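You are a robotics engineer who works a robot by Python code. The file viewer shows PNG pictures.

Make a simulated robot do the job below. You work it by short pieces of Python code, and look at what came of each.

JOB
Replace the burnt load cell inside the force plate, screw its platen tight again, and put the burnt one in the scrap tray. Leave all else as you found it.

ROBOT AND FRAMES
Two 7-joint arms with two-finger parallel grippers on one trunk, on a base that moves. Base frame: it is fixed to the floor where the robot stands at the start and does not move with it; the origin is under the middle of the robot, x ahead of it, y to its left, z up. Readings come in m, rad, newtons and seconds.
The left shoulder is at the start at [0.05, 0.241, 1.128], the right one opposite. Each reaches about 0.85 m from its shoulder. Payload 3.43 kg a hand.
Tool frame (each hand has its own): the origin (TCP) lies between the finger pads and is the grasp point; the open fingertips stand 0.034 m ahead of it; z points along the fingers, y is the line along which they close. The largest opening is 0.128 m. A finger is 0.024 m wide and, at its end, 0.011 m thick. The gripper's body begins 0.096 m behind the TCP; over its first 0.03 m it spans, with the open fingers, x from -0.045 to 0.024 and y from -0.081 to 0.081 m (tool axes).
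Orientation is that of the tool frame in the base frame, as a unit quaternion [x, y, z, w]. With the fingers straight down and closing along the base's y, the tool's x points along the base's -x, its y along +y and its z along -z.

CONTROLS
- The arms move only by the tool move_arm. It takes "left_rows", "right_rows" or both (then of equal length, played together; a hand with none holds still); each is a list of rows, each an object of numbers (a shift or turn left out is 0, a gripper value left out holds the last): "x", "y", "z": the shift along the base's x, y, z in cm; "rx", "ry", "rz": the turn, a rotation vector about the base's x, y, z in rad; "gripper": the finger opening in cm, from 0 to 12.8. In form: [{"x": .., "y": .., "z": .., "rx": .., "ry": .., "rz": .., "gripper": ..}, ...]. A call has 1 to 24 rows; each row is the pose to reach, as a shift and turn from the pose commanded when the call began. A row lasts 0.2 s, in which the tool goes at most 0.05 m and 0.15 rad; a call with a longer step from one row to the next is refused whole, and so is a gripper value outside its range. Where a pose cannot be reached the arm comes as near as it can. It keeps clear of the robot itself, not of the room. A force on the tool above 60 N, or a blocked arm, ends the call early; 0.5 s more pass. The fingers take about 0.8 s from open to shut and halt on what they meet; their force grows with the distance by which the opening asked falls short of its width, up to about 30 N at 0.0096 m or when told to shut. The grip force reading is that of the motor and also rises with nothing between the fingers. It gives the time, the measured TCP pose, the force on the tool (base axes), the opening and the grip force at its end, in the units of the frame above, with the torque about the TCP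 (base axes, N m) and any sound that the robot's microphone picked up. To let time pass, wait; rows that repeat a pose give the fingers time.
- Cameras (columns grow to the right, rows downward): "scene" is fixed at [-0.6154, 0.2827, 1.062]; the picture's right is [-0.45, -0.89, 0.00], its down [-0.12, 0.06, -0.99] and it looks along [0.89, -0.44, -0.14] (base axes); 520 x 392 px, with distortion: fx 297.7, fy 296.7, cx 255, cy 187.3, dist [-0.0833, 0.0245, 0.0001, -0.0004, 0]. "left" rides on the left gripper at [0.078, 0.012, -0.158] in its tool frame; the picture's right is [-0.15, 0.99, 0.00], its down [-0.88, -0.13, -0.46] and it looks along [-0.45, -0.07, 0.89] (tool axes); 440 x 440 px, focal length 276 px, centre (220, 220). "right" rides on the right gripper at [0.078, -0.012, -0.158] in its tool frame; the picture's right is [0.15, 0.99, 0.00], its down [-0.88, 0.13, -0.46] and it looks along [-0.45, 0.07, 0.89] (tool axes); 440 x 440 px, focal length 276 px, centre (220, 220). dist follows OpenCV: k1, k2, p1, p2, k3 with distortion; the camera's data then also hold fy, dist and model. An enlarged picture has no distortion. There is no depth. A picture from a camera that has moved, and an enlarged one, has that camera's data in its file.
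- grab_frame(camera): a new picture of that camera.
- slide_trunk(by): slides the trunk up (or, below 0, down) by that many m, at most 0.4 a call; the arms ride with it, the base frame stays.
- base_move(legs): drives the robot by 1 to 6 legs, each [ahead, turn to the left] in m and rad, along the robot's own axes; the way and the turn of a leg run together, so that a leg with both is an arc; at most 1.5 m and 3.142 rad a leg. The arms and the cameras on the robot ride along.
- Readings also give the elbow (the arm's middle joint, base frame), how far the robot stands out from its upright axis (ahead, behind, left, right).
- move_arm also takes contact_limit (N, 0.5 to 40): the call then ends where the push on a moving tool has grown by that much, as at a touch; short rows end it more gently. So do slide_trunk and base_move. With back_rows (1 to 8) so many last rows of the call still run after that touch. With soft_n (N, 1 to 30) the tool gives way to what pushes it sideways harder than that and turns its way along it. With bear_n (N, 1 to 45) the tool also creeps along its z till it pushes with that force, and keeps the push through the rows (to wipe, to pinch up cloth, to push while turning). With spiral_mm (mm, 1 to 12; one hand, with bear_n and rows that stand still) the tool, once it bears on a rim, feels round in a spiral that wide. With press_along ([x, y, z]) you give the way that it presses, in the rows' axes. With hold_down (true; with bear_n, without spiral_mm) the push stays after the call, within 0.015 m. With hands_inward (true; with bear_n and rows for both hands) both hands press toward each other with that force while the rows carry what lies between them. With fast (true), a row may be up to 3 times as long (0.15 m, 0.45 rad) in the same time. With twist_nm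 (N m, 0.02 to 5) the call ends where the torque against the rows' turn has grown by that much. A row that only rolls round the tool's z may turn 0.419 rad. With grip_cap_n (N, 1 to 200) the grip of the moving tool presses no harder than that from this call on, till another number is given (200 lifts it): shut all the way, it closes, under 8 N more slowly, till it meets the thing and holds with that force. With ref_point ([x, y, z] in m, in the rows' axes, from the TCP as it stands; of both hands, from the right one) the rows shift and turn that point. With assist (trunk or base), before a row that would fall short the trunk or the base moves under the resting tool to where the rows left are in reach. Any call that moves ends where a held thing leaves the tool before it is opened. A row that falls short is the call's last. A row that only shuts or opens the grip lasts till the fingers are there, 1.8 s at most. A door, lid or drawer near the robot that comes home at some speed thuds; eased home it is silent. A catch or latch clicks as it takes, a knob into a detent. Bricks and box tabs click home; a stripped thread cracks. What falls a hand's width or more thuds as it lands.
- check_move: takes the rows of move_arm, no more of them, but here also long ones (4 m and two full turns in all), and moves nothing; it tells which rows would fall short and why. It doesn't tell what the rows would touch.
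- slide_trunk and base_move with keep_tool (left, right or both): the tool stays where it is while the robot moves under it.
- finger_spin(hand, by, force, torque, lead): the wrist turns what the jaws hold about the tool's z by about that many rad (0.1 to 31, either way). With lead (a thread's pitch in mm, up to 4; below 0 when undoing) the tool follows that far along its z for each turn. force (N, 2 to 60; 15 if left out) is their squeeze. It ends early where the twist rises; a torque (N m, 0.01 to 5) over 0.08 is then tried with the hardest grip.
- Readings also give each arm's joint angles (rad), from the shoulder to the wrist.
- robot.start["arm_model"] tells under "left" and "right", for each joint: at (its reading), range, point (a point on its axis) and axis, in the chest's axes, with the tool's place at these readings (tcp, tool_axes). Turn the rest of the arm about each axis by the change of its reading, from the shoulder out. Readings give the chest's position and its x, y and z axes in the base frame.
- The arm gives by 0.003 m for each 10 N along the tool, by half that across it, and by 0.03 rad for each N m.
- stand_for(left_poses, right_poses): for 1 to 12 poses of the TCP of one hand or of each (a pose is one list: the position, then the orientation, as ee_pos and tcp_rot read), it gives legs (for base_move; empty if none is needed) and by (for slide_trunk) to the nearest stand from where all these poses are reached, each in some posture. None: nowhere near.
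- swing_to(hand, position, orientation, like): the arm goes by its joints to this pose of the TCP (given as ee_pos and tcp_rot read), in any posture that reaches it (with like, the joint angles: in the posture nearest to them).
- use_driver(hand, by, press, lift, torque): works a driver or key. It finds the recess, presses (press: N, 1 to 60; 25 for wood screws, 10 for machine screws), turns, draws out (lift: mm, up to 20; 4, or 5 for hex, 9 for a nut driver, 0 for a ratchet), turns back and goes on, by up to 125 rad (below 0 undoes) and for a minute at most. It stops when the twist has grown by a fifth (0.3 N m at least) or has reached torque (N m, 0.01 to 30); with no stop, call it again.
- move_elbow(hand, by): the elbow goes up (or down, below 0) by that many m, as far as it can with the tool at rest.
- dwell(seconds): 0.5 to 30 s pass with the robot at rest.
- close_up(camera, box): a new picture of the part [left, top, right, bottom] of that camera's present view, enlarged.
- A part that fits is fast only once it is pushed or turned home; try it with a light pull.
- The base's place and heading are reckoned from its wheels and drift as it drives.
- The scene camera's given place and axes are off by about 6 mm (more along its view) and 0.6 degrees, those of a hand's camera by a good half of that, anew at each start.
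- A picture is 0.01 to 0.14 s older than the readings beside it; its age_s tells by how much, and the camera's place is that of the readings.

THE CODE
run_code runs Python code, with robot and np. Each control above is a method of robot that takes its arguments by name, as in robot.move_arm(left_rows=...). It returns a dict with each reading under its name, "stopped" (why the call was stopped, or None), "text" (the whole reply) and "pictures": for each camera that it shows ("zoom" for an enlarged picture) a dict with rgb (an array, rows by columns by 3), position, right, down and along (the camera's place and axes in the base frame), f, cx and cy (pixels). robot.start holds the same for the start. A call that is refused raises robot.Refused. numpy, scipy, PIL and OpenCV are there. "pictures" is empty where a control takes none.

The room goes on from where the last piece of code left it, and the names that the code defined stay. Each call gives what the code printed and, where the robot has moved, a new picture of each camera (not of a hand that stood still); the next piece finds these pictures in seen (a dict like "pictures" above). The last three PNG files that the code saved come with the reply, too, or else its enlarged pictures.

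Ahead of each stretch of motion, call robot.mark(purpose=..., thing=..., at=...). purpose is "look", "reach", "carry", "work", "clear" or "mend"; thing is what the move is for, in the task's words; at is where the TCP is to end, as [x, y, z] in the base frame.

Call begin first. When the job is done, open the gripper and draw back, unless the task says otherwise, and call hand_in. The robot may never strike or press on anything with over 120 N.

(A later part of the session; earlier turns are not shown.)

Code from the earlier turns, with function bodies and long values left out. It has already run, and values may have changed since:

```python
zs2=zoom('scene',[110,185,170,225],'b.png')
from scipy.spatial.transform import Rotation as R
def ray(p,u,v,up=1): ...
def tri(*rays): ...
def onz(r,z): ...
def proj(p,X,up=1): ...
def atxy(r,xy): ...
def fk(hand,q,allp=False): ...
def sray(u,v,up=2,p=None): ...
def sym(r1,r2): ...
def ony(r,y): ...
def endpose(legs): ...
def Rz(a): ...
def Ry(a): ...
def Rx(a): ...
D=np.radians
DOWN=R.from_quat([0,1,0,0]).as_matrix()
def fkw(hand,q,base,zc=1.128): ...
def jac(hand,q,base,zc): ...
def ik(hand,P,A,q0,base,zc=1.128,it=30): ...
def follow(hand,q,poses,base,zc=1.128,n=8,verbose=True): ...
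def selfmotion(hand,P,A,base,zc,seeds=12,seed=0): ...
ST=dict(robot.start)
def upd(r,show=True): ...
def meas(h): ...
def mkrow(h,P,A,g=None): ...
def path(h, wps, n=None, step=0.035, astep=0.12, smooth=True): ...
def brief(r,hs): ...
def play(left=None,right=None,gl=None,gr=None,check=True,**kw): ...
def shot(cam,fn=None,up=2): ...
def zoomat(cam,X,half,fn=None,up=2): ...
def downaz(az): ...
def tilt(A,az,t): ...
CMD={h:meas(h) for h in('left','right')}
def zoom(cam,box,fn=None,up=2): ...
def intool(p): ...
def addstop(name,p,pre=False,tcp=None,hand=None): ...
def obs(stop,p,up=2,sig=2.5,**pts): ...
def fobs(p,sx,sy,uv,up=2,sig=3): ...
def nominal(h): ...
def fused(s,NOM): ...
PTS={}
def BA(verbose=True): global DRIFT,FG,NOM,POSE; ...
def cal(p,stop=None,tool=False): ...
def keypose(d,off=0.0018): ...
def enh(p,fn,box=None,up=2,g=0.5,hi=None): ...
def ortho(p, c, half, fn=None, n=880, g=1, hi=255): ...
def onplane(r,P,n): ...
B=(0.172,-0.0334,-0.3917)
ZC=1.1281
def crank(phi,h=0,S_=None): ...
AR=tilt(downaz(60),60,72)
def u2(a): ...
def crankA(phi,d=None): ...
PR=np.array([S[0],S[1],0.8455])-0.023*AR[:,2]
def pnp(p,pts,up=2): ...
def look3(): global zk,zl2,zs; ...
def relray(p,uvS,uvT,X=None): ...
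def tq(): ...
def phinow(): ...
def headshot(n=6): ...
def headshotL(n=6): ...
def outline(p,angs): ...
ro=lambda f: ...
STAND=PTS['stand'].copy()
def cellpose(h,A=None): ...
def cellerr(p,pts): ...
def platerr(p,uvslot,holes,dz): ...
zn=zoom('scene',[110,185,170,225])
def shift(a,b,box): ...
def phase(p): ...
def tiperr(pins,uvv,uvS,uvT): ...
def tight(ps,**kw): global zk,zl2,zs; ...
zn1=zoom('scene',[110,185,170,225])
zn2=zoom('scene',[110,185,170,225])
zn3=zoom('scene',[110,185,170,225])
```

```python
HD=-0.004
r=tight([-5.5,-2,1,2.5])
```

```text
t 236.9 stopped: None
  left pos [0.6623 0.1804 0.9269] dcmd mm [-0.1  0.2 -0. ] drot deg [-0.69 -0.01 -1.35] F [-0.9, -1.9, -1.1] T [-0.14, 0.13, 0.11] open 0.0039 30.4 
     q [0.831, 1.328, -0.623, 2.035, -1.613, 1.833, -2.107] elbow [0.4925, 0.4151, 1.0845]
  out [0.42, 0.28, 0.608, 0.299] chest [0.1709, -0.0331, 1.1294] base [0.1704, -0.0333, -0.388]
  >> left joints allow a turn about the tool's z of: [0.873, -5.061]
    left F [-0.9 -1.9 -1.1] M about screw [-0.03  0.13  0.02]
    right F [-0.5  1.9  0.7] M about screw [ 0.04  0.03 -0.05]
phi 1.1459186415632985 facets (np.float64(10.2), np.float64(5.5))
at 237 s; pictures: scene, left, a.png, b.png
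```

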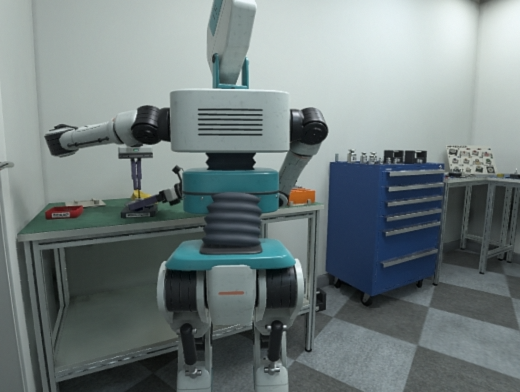

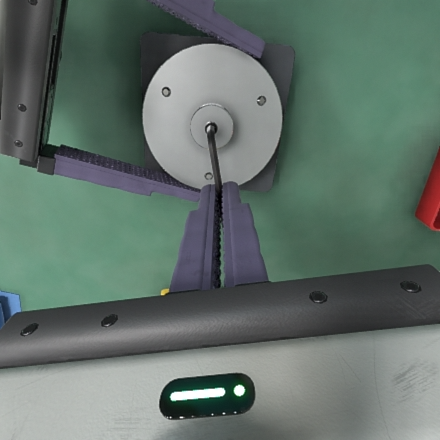

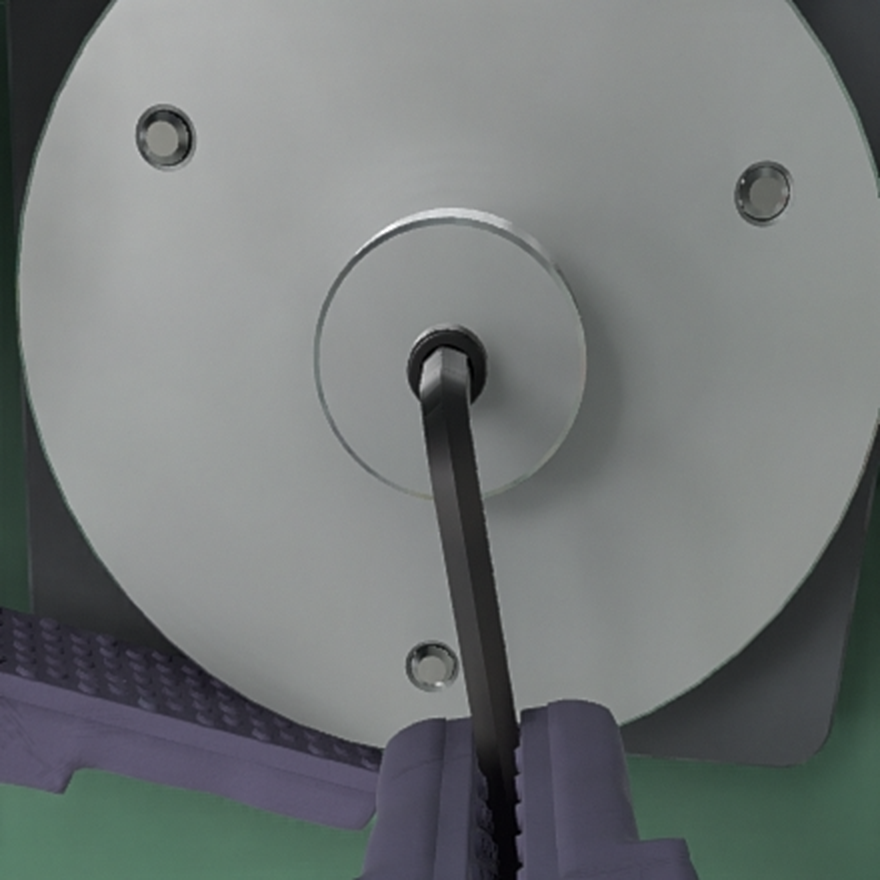

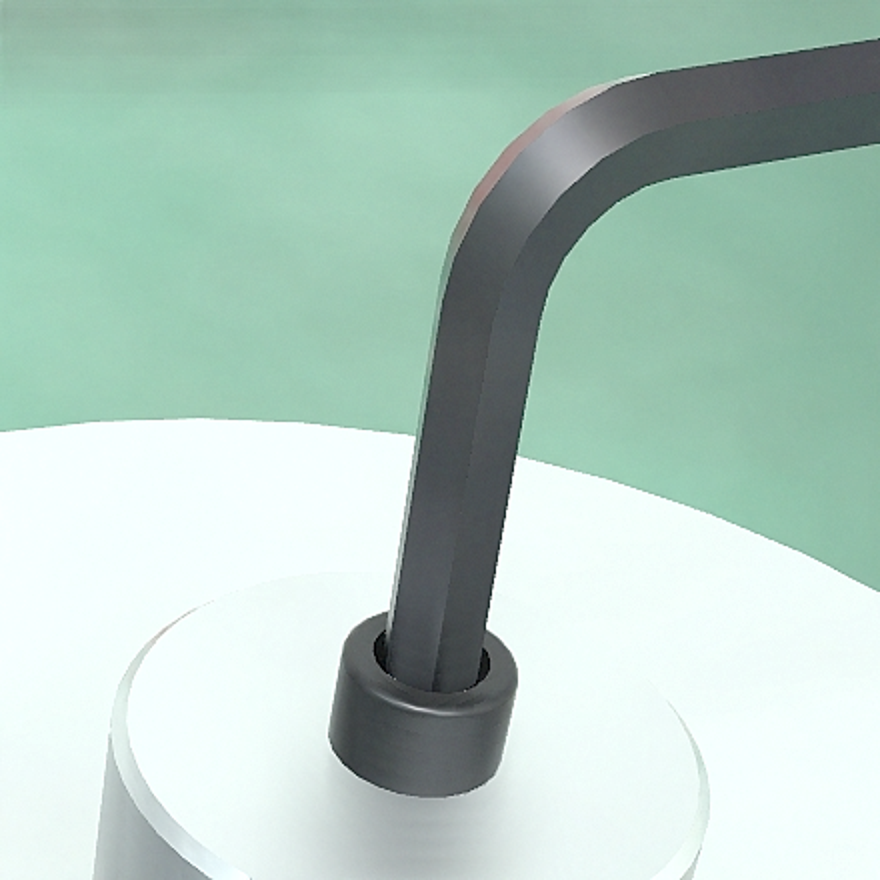

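```python
robot.mark(purpose='carry',thing='hex key back onto its rails',at=[0.946,0.401,0.845])
P,A=CMD['left']
r=play(left=[(P+[-0.0001,-0.0003,h],A) for h in(0.0015,0.004,0.008,0.013)],right=[CMD['right']]*4,gr=[None,None,12.8,12.8],contact_limit=6)
assert not r['stopped']
def Alay(th): return Rz(D(9.2))@Ry(-D(th))@Rz(D(90))@DOWN
TIPW=np.array([0.9653,0.3563,0.8222])+0.0345*u2(9.2); BT_=np.array([0.0477,0,0.0262])
def lay(al,th,h=0):
    A=Alay(th); b=TIPW-0.0345*np.cos(D(al))*u2(9.2)+[0,0,0.0345*np.sin(D(al))+h]; return b-A@BT_,A
ro=lambda f:R.from_rotvec(R.from_matrix(Alay(52)@A.T).as_rotvec()*f).as_matrix()@A
wp=[(CMD['left'][0]+[0.03,0.025,0.015],ro(0.12)),(lay(38,52,0.045)[0]+[-0.015,-0.01,0],ro(0.97)),lay(38,52,0.004)]
q=follow('left',ST['left_joint angles'],[('w',*w) for w in wp]+[('a',*lay(8,52)),('b',*lay(0,30))],B,ZC)
pl=path('left',wp); n=len(pl)
pr=[CMD['right']]*2+path('right',[(PR-0.10*AR[:,2]+[0,0,0.01],AR)],n=6)
r=play(left=pl,right=pr)
zl2=zoom('left',[130,70,300,240],'a.png')
zr=zoomat('right',[0.965,0.385,0.83],40,'b.png')
zs=zoom('scene',[62,182,112,215],'c.png')
```

```text
t 238.0 stopped: None
  left pos [0.6637 0.18   0.9396] dcmd mm [ 1.4  0.1 -0.3] drot deg [-0.34 -0.01 -0.78] F [-0.4, 0.1, -0.3] T [0.0, -0.02, 0.01] open 0.0039 29.8 
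     q [0.866, 1.316, -0.611, 2.028, -1.6, 1.88, -2.091] elbow [0.497, 0.4153, 1.0833]
  right pos [0.6053 0.1598 0.8501] dcmd mm [2.2 1.  0.7] drot deg [-0.14 -0.   -0.24] F [0.1, 0.5, -0.5] T [0.01, 0.01, 0.01] open 0.1281 0.0 
     q [0.66, -0.161, -1.354, 1.449, -2.503, 0.471, -0.021] elbow [0.3292, -0.2825, 0.8886]
  out [0.421, 0.28, 0.607, 0.299] chest [0.171, -0.033, 1.1294] base [0.1704, -0.0333, -0.388]
  >> left joints allow a turn about the tool's z of: [0.873, -5.061]
  >> right joints allow a turn about the tool's z of: [0.524, -3.665]
w q [ 0.83  1.43 -0.57  1.99 -1.58  1.74 -2.02] elbow [0.473 0.434 1.105] maxy 0.434 err 0.0001 0.0001
w q [ 0.62  1.48 -0.78  1.44 -2.21  0.66 -0.82] elbow [0.461 0.441 1.103] maxy 0.458 err 0.0001 0.0001
w q [ 0.6   1.38 -0.79  1.31 -2.31  0.58 -0.75] elbow [0.474 0.429 1.076] maxy 0.44 err 0.0001 0.0001
a q [ 0.55  1.38 -0.8   1.32 -2.37  0.54 -0.67] elbow [0.472 0.43  1.073] maxy 0.43 err 0.0 0.0
b q [ 0.94  1.15 -0.79  0.91 -2.    1.06 -1.32] elbow [0.528 0.381 1.057] maxy 0.427 err 0.0 0.0
t 242.1 stopped: None
  left pos [0.9443 0.4019 0.864 ] dcmd mm [-0.2  0.6  0.4] drot deg [ 0.71 -0.02 -0.1 ] F [-0.6, -0.4, -0.7] T [0.0, -0.01, -0.01] open 0.0039 30.7 
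     q [0.593, 1.375, -0.787, 1.309, -2.325, 0.586, -0.752] elbow [0.4731, 0.4265, 1.0761]
  right pos [0.5574 0.0773 0.8944] dcmd mm [1.1 0.7 0.9] drot deg [ 0.    0.03 -0.19] F [-0.2, 0.7, 0.3] T [0.03, 0.0, -0.02] open 0.1281 0.0 
     q [0.651, 0.12, -1.283, 1.881, -2.492, 0.639, 0.047] elbow [0.296, -0.3671, 0.8876]
  out [0.585, 0.28, 0.725, 0.32] chest [0.171, -0.033, 1.1294] base [0.1704, -0.0333, -0.388]
  >> left joints allow a turn about the tool's z of: [2.269, -4.712]
  >> right joints allow a turn about the tool's z of: [1.222, -3.84]
at 242 s; pictures: scene, right, left, a.png, b.png, c.png
```

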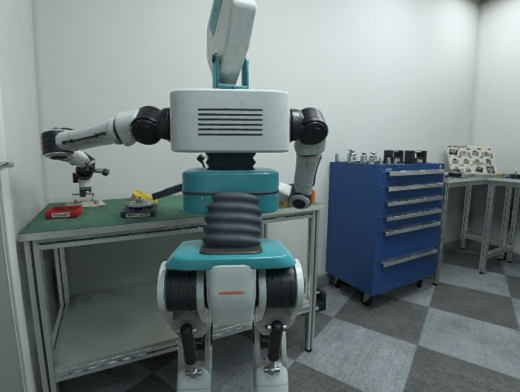

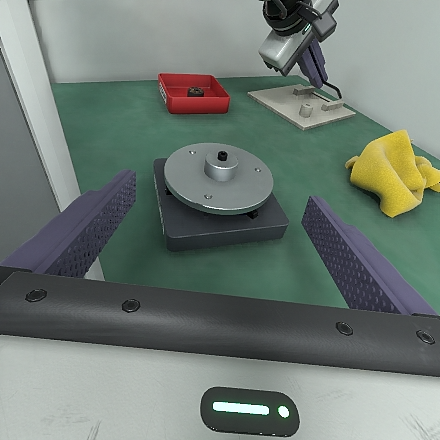

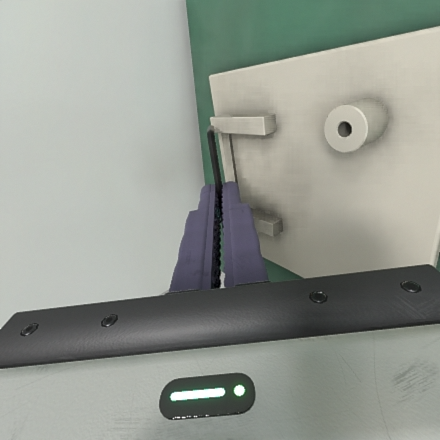

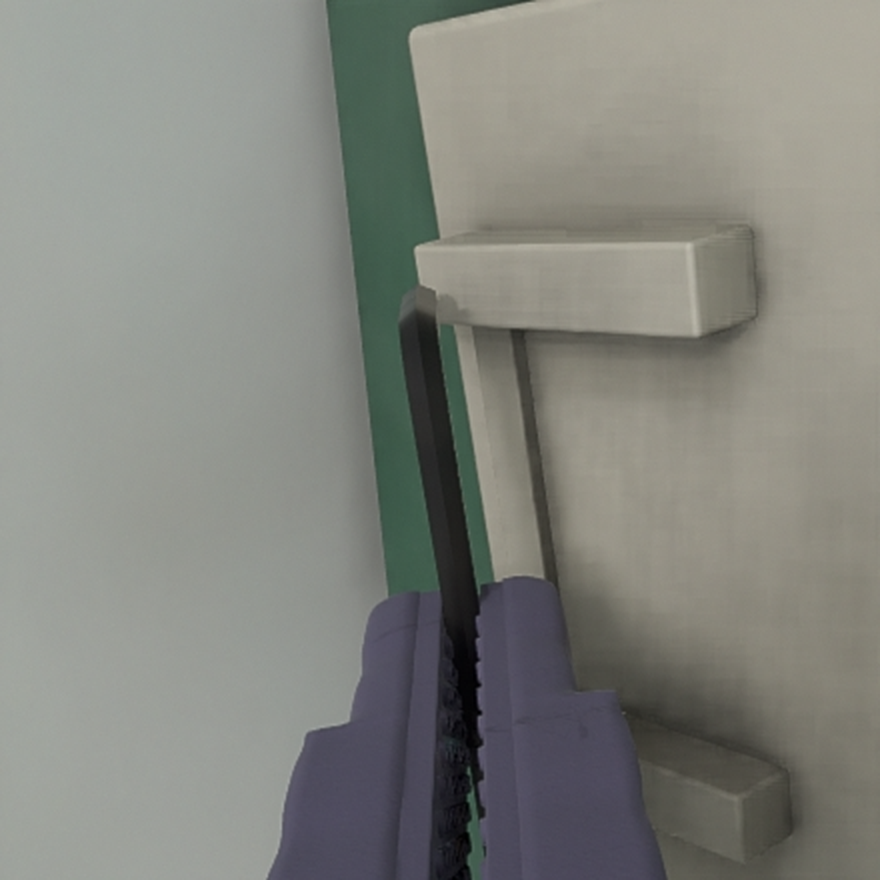

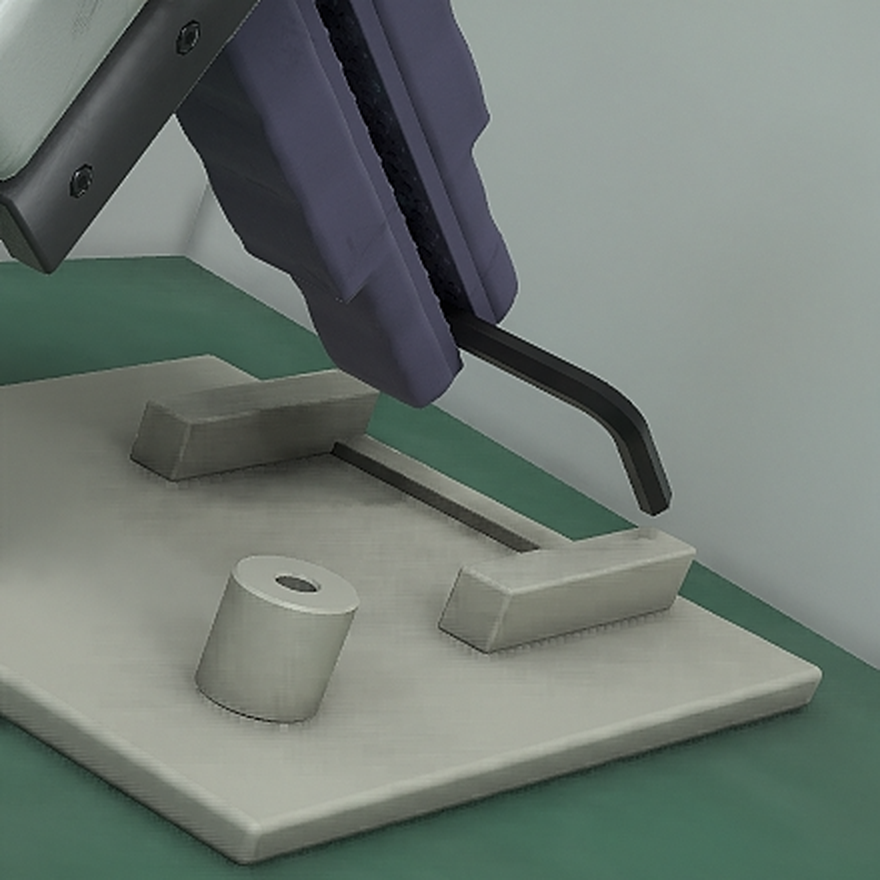

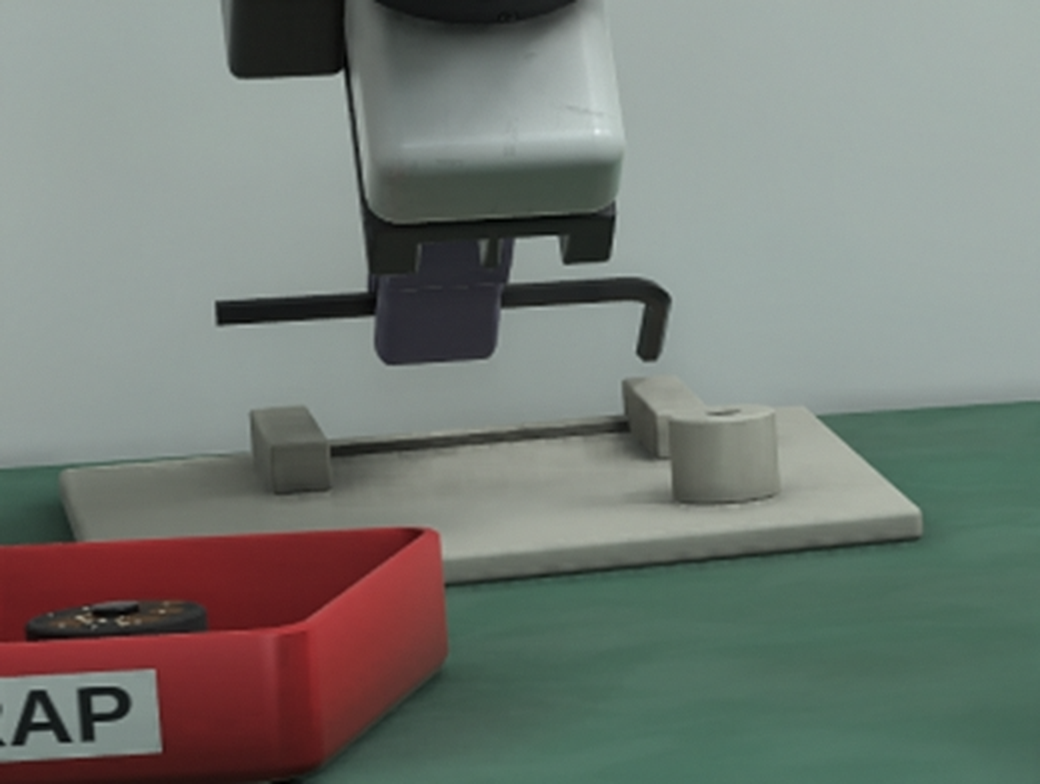

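```python
P,A=pnp(zl2,[(PTS['rRf1'],(693,243)),(PTS['rRf2'],(698,336)),(PTS['rRb1'],(414,246)),(PTS['rLf1'],(741,797)),(PTS['rLf2'],(744,862))])
Pr,Ar=pnp(zr,[(PTS['rRf1'],(510,592)),(PTS['rRf2'],(463,568)),(PTS['rRb1'],(696,549)),(PTS['rLf1'],(192,423)),(STAND,(298,584))])
o,d=ray(cal(zl2,tool=True),418,286,2); o=o-[0.00289,0,0]; o2,d2=ray(cal(zr,tool=True),659,502,2)
tip,e=tri((P+A@o,A@d),(Pr+Ar@o2,Ar@d2)); print(tip,e,'vs plan',(tip-TIPW)*1e3,'tool',A.T@(tip-P),(P-CMD['left'][0])*1e3)
print('across rail (0..11.5 mm)',(tip-PTS['rRf1'])@u2(99.4)*1e3,'orig',(PTS['ktip']-PTS['rRf1'])@u2(99.4)*1e3)
```

```text
[1.0017 0.3635 0.8265] [0.0005, 0.0005] vs plan [2.303  1.7129 4.3395] tool [ 0.0472 -0.0011  0.0617] [0.9439 0.6488 0.4569]
across rail (0..11.5 mm) 6.984029703520625 orig 4.272790440154027
at 242 s; pictures: none, as the robot has not moved
```

```python
CMD['left']=(CMD['left'][0]+[0.0012,0.0018,0.0003],CMD['left'][1])
r=play(left=[lay(38,52,0.001),lay(36,52),lay(31,52),lay(26,52),lay(21,51),lay(16,50),lay(12,48)],contact_limit=12)
def look_lay():
    global zl2,zr,zs
    zl2=zoom('left',[130,70,300,240],'a.png')
    zr=zoom('right',zr['box'],'b.png')
    zs=zoom('scene',[62,182,112,215],'c.png')
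look_lay()
```

```text
t 243.8 stopped: None
  left pos [0.9382 0.4006 0.848 ] dcmd mm [-1.   0.2  1.1] drot deg [ 0.42 -0.55 -0.07] F [0.7, 0.0, 1.9] T [-0.04, -0.12, 0.05] open 0.0046 30.3 
     q [0.606, 1.358, -0.798, 1.286, -2.243, 0.623, -0.826] elbow [0.4738, 0.4271, 1.0723]
  out [0.579, 0.28, 0.72, 0.321] chest [0.1709, -0.0331, 1.1294] base [0.1704, -0.0333, -0.388]
  >> left joints allow a turn about the tool's z of: [2.269, -4.712]
at 244 s; pictures: scene, left, a.png, b.png, c.png
```

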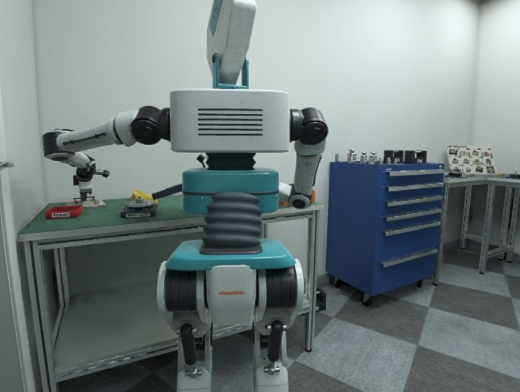

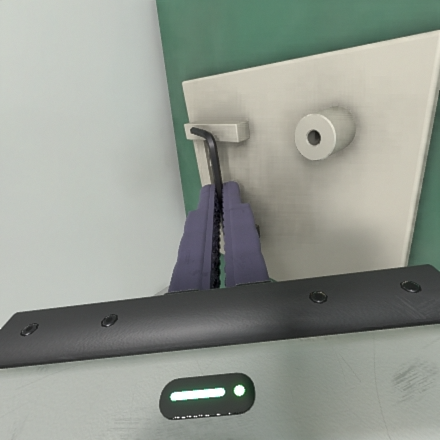

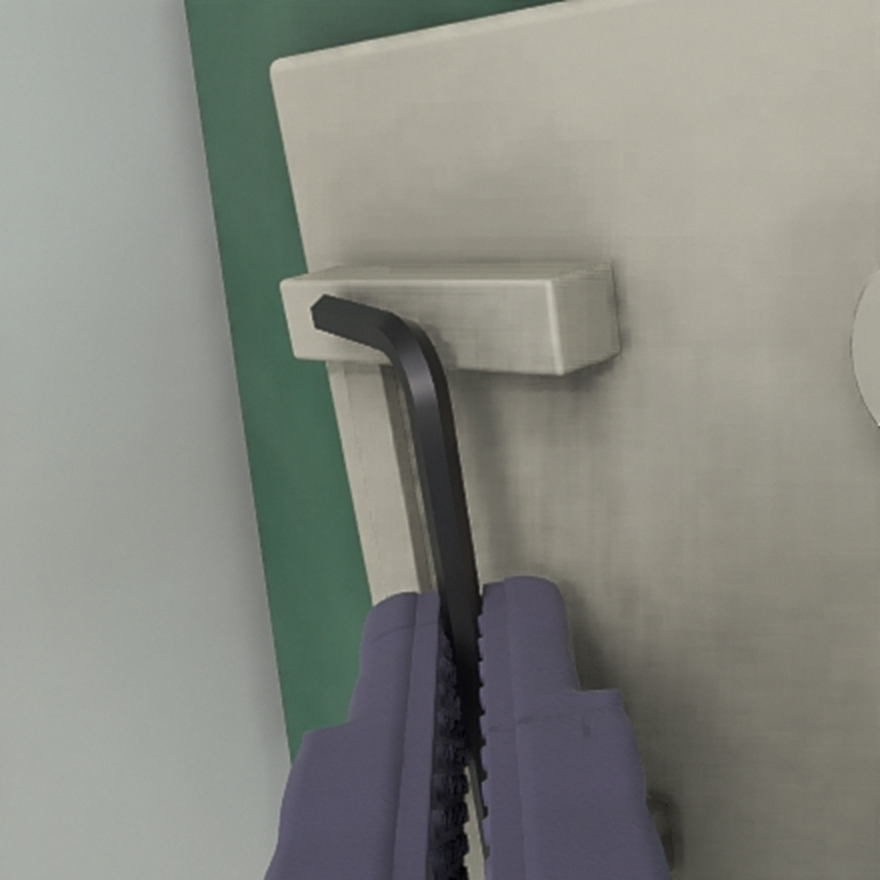

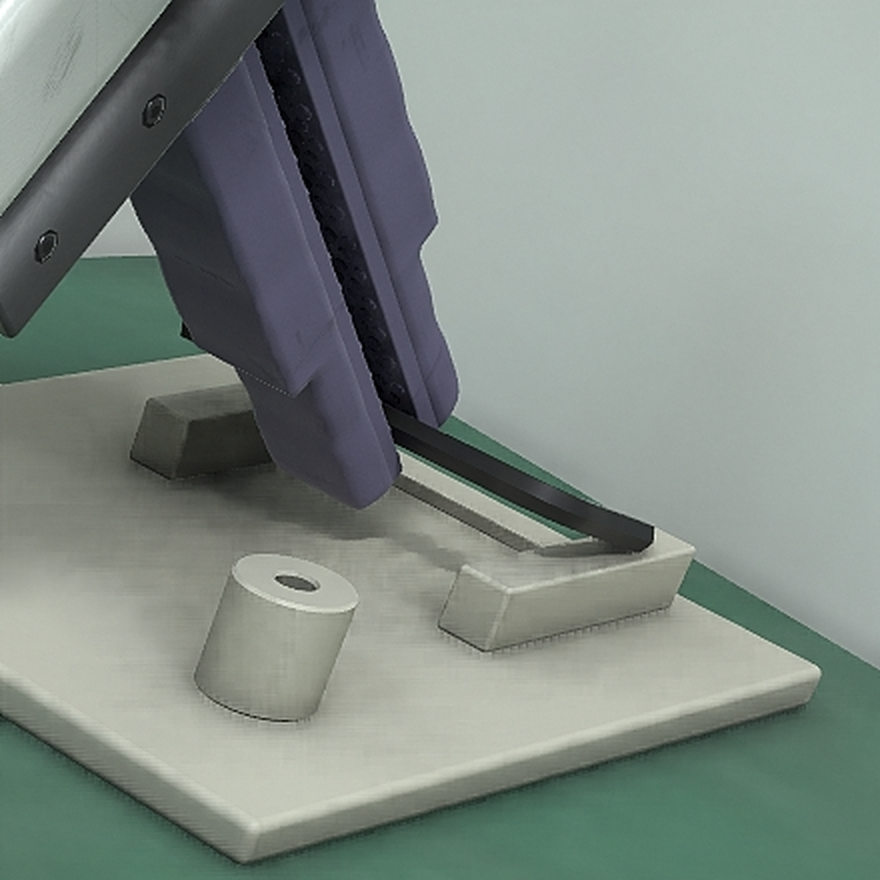

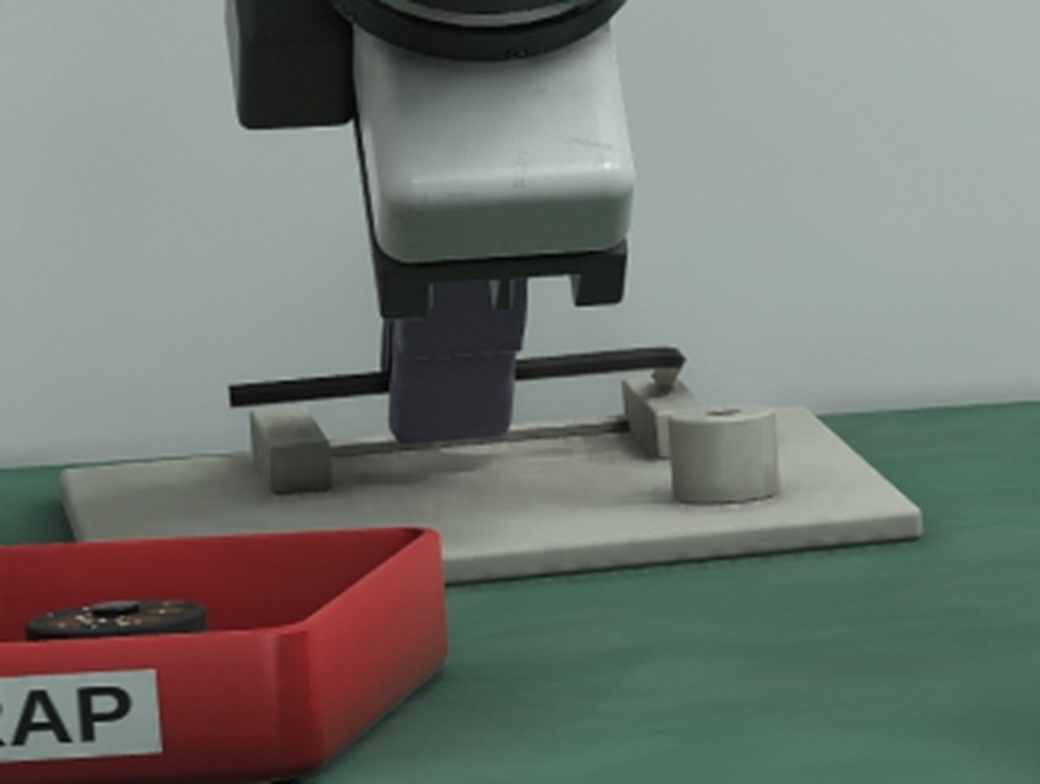

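```python
print(CMD)
for a in [(12,48),(8,46),(5,42),(2.5,37),(1,33),(0,30)]:
    P,A=lay(*a); print(a,P.round(4),A[:,2].round(3),A[:,1].round(3))
look_lay()
```

```text
{'left': (array([0.9392, 0.4004, 0.8469]), array([[ 0.1599, -0.6605,  0.7336],
       [-0.9871, -0.107 ,  0.1188],
       [-0.    , -0.7431, -0.6691]])), 'right': (array([0.5563, 0.0766, 0.8935]), array([[ 0.1545,  0.866 ,  0.4755],
       [ 0.2676, -0.5   ,  0.8236],
       [ 0.9511,  0.    , -0.309 ]]))}
(12, 48) [0.9392 0.4004 0.8469] [ 0.734  0.119 -0.669] [-0.661 -0.107 -0.743]
(8, 46) [0.9394 0.4004 0.8452] [ 0.71   0.115 -0.695] [-0.686 -0.111 -0.719]
(5, 42) [0.9405 0.4006 0.8447] [ 0.661  0.107 -0.743] [-0.734 -0.119 -0.669]
(2.5, 37) [0.9421 0.4009 0.8446] [ 0.594  0.096 -0.799] [-0.788 -0.128 -0.602]
(1, 33) [0.9436 0.4011 0.8448] [ 0.538  0.087 -0.839] [-0.828 -0.134 -0.545]
(0, 30) [0.9447 0.4013 0.8449] [ 0.494  0.08  -0.866] [-0.855 -0.138 -0.5  ]
at 244 s; pictures: a.png, b.png, c.png
```

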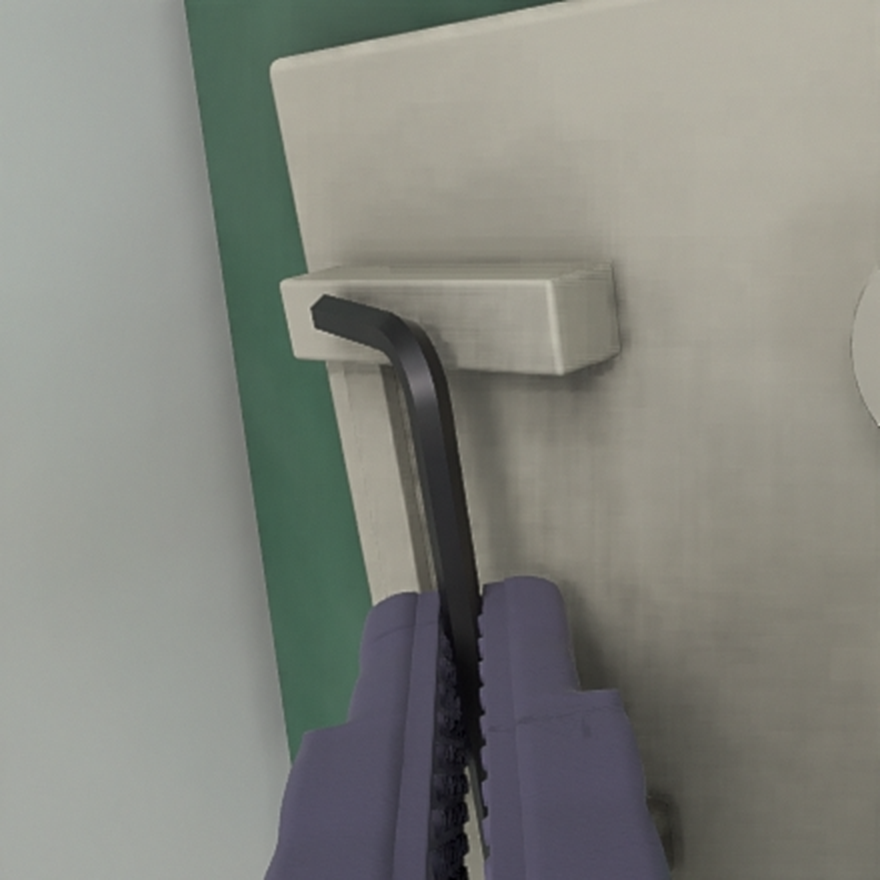

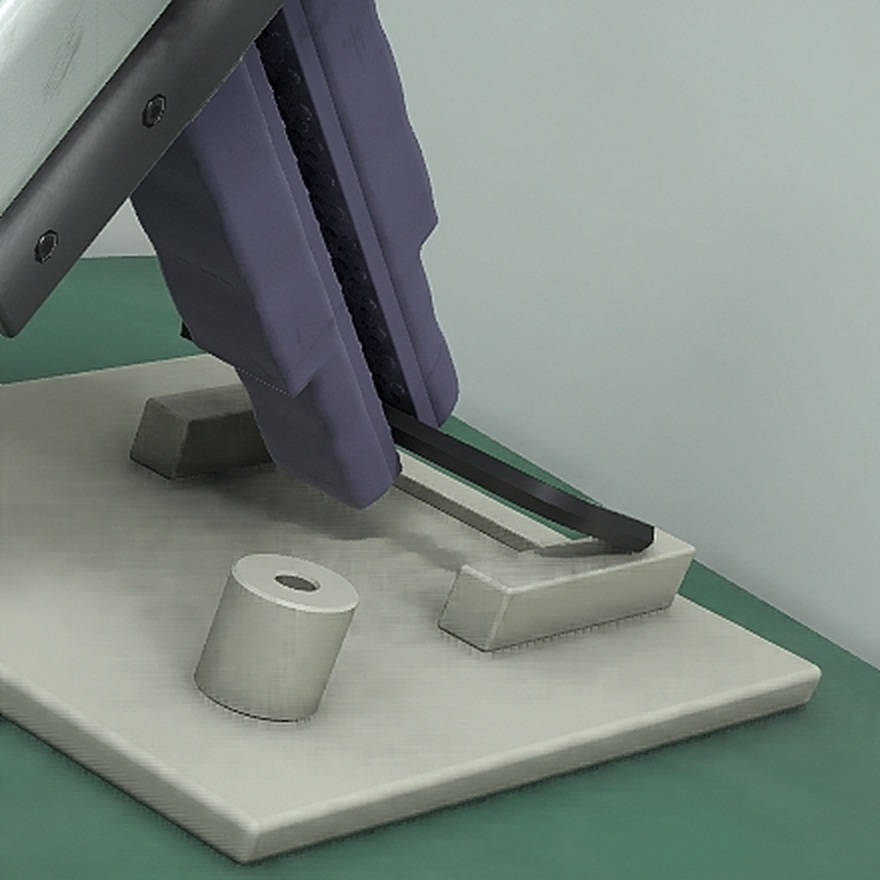

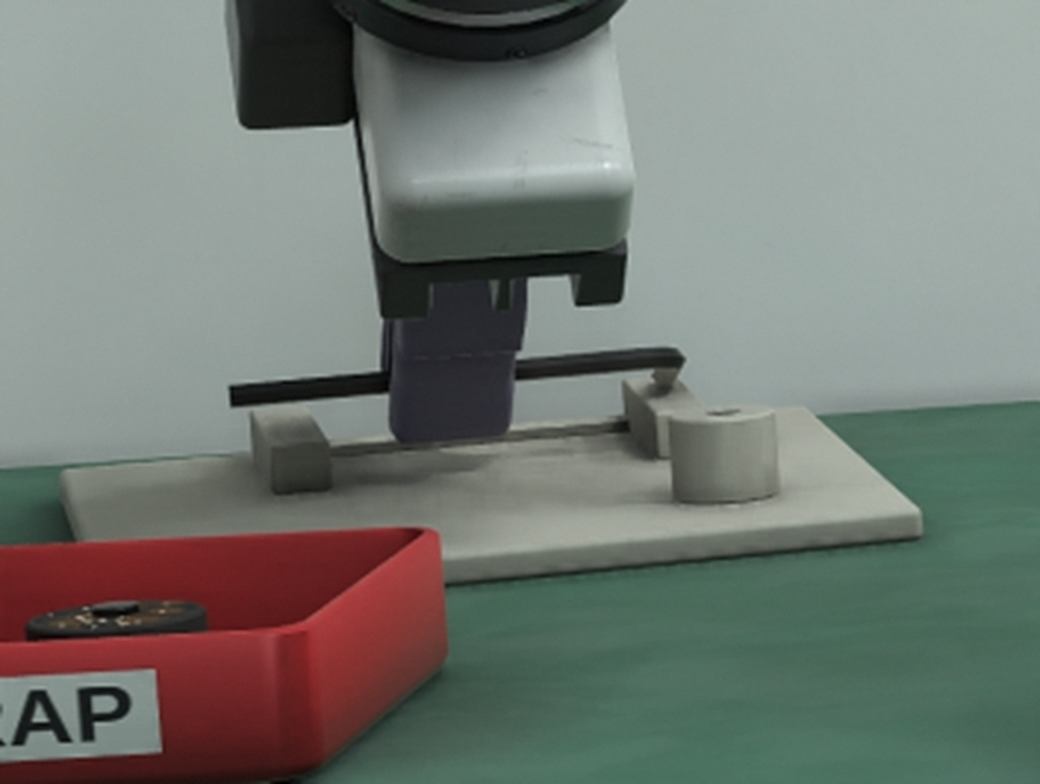

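```python
robot.mark(purpose='carry',thing='hex key back onto its rails',at=[float(x) for x in lay(0,30)[0]])
r=play(left=[lay(8,46),lay(5,42),lay(2.5,37),lay(1,33),lay(0,30)],contact_limit=9)
look_lay()
```

```text
t 245.2 stopped: None
  left pos [0.9435 0.3994 0.8453] dcmd mm [-1.2 -1.9  0.4] drot deg [ 0.64 -0.47 -0.47] F [0.4, 0.7, 3.2] T [0.15, -0.04, -0.02] open 0.004 30.0 
     q [0.918, 1.157, -0.78, 0.937, -2.012, 1.051, -1.312] elbow [0.5259, 0.3833, 1.0579]
  out [0.579, 0.28, 0.719, 0.32] chest [0.1708, -0.0331, 1.1294] base [0.1704, -0.0333, -0.388]
  >> left joints allow a turn about the tool's z of: [1.571, -4.712]
at 245 s; pictures: scene, left, a.png, b.png, c.png
```

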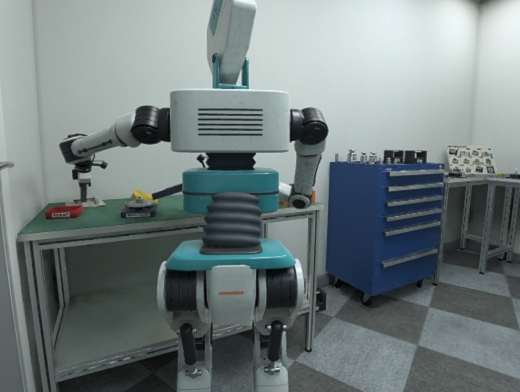

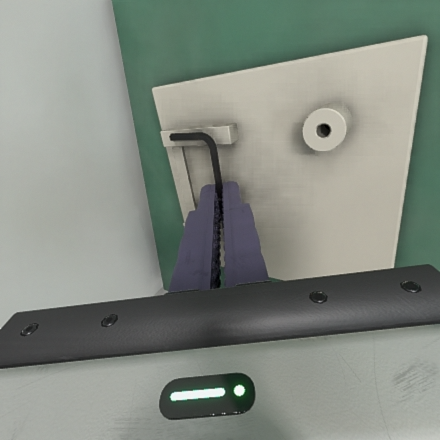

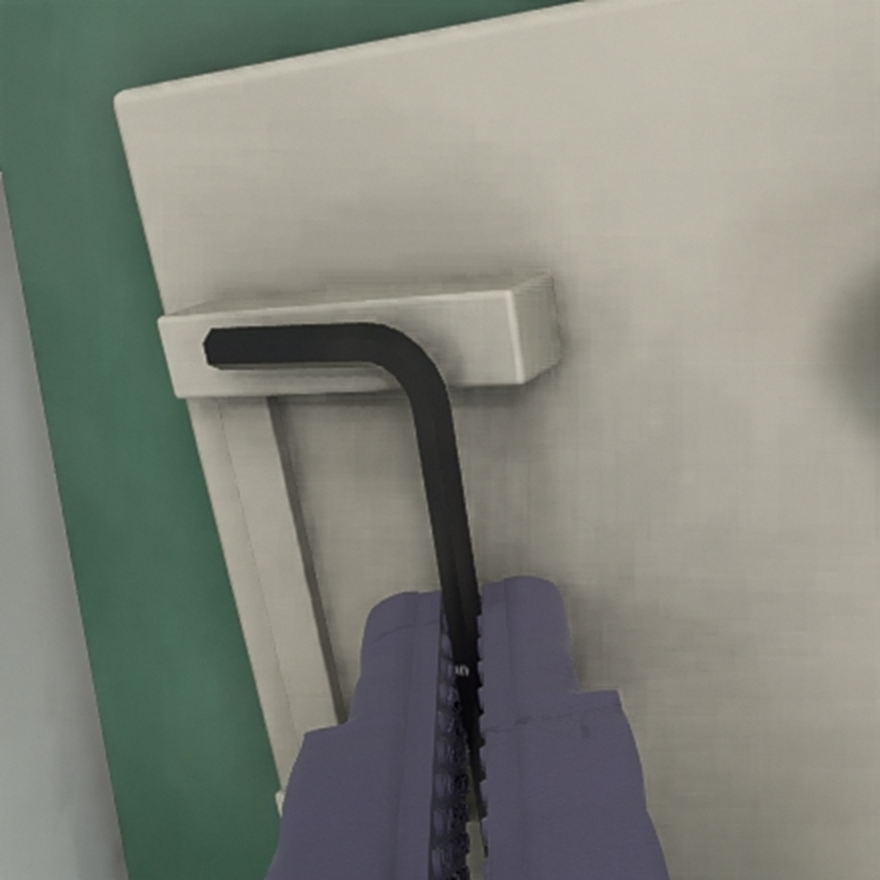

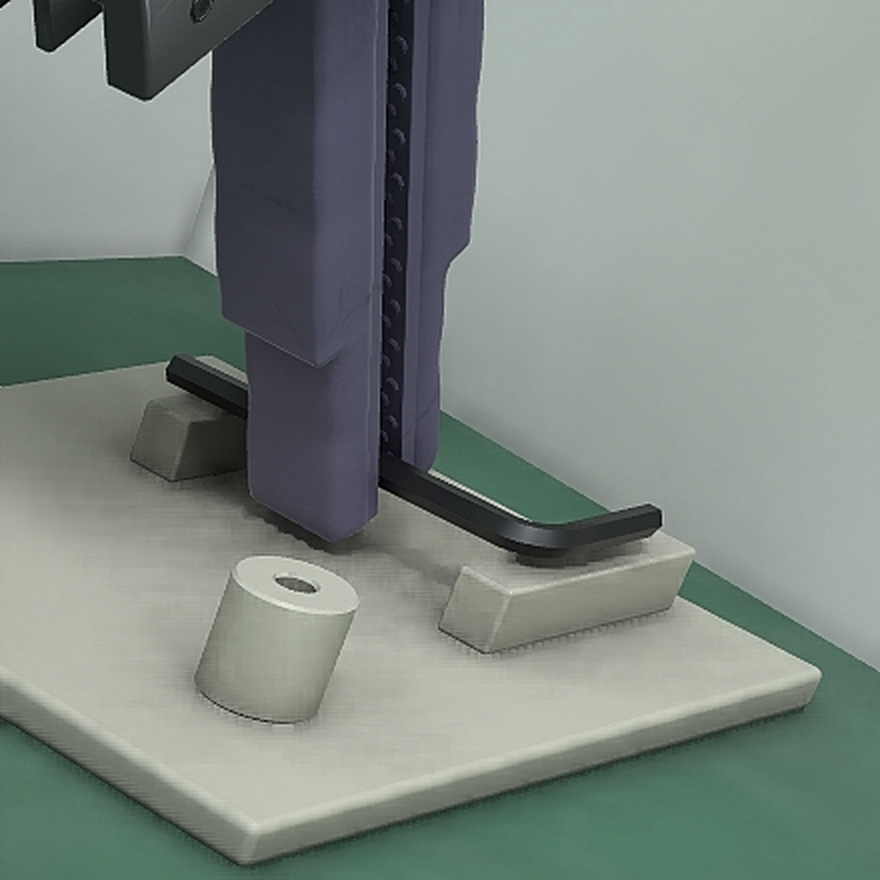

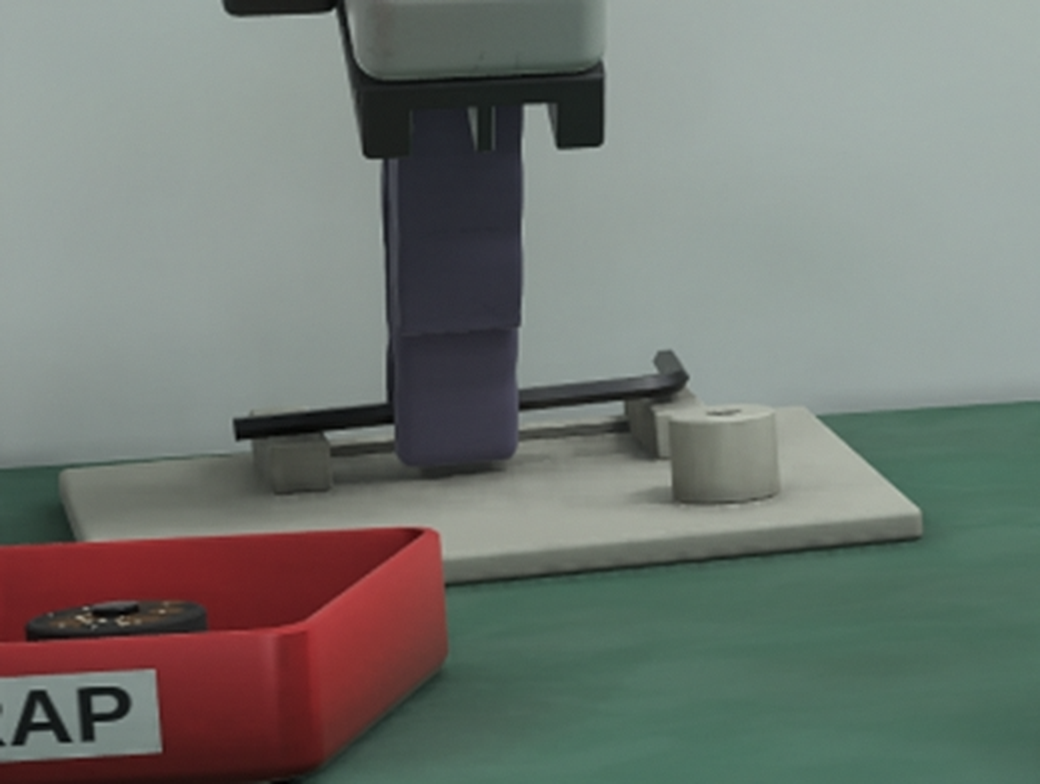

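```python
P,A=lay(0,30)
Pend=P-0.12*A[:,2]+np.array([-0.06,-0.03,0.02])
robot.mark(purpose='clear',thing='hex key',at=[float(x) for x in Pend])
P1=P-0.0018*A[:,1]
r=play(left=[(P1,A),(P1-0.001*A[:,2],A)],gl=1.25)
look_lay()
print(Pend)
```

```text
t 245.9 stopped: None
  left pos [0.9438 0.3996 0.8469] dcmd mm [-2.  -1.9  0.2] drot deg [ 0.14 -0.15 -0.6 ] F [-1.6, -0.2, 2.4] T [-0.03, 0.04, 0.01] open 0.0124 0.1 
     q [0.929, 1.148, -0.778, 0.916, -2.005, 1.056, -1.332] elbow [0.5284, 0.3806, 1.0566]
  out [0.582, 0.28, 0.722, 0.321] chest [0.1707, -0.0331, 1.1294] base [0.1704, -0.0333, -0.388]
  >> left joints allow a turn about the tool's z of: [1.571, -4.712]
[0.8255 0.3617 0.9688]
at 246 s; pictures: scene, left, a.png, b.png, c.png
```

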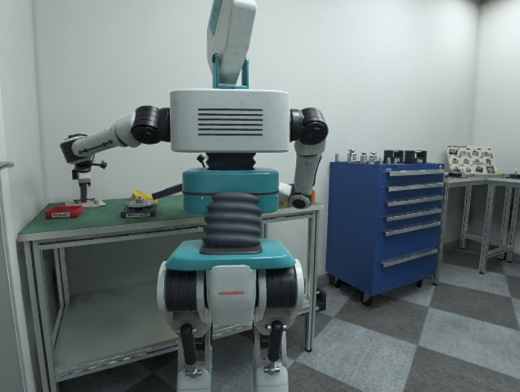

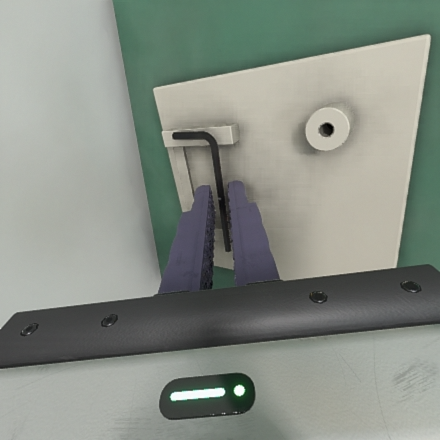

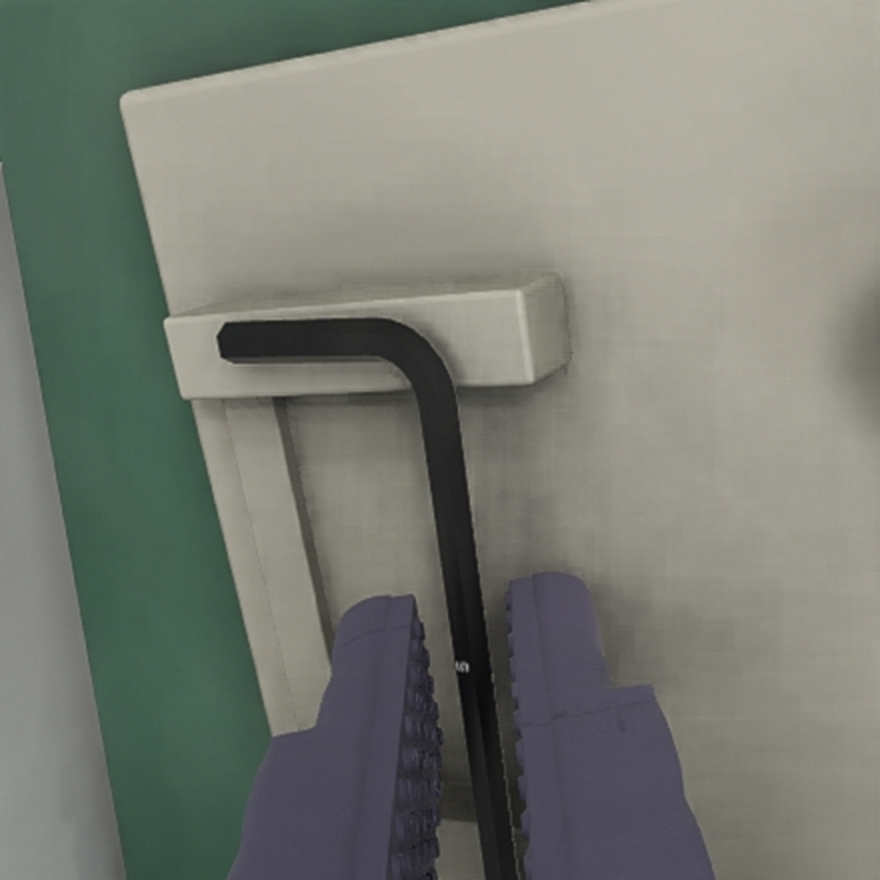

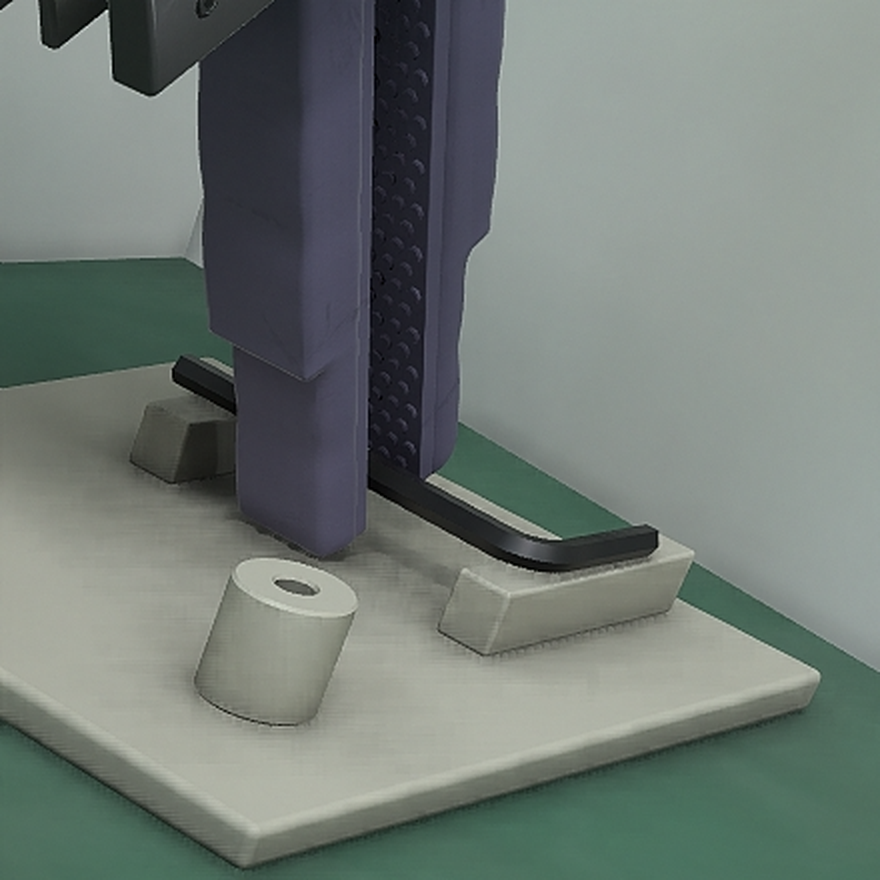

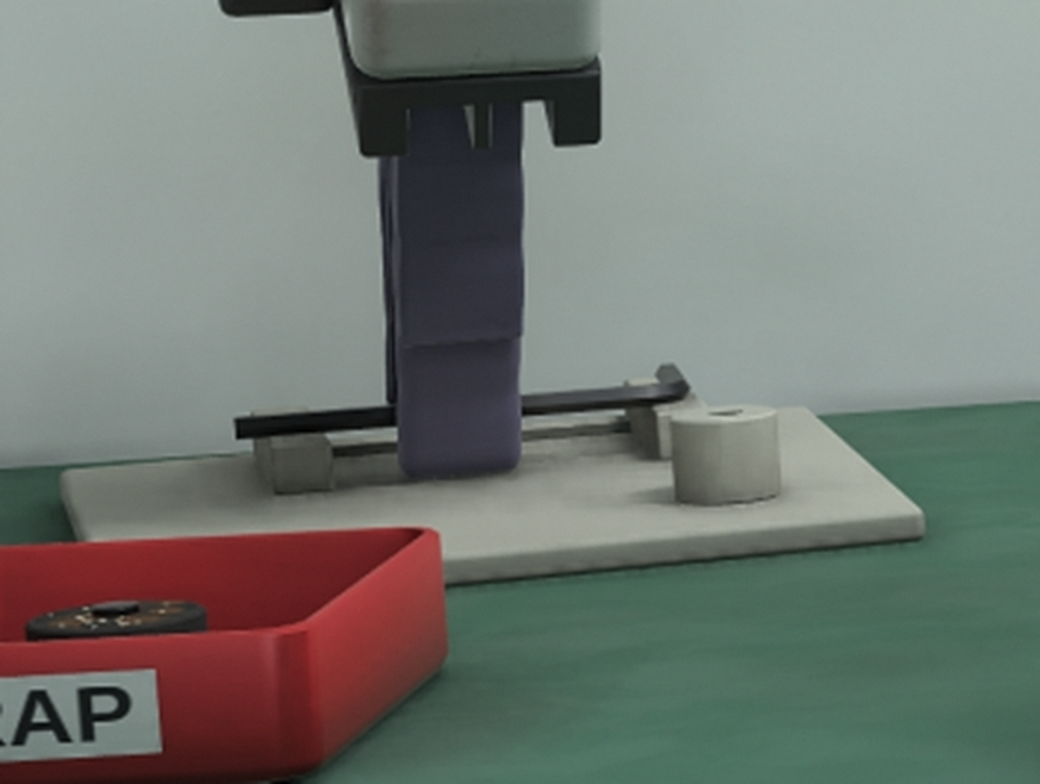

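```python
P0,A=CMD['left']
W1=P0-0.04*A[:,2]
Pend=P0-0.12*A[:,2]+np.array([-0.03,-0.03,0.02])
q=np.array(ST['left_joint angles'])
follow('left',q,[('w1',W1,A),('end',Pend,A)],B,ZC)
ps=path('left',[(W1,A),(Pend,A)],step=0.03)
for p,a in ps: print(p.round(4))
print(robot.check_move(left_rows=[mkrow('left',p,a,None) for p,a in ps])['text'])
```

```text
w1 q [ 0.91  1.25 -0.76  1.09 -1.99  1.13 -1.24] elbow [0.51  0.402 1.072] maxy 0.402 err 0.0001 0.0001
end q [ 0.91  1.5  -0.72  1.54 -1.9   1.32 -0.99] elbow [0.462 0.442 1.119] maxy 0.442 err 0.0 0.0
[0.9386 0.4003 0.8593]
[0.9254 0.3979 0.8821]
[0.91   0.3898 0.902 ]
[0.8945 0.3817 0.9219]
[0.879  0.3736 0.9417]
[0.8635 0.3655 0.9616]
[0.8566 0.3619 0.9706]
every row is in reach
at 246 s; pictures: scene
```

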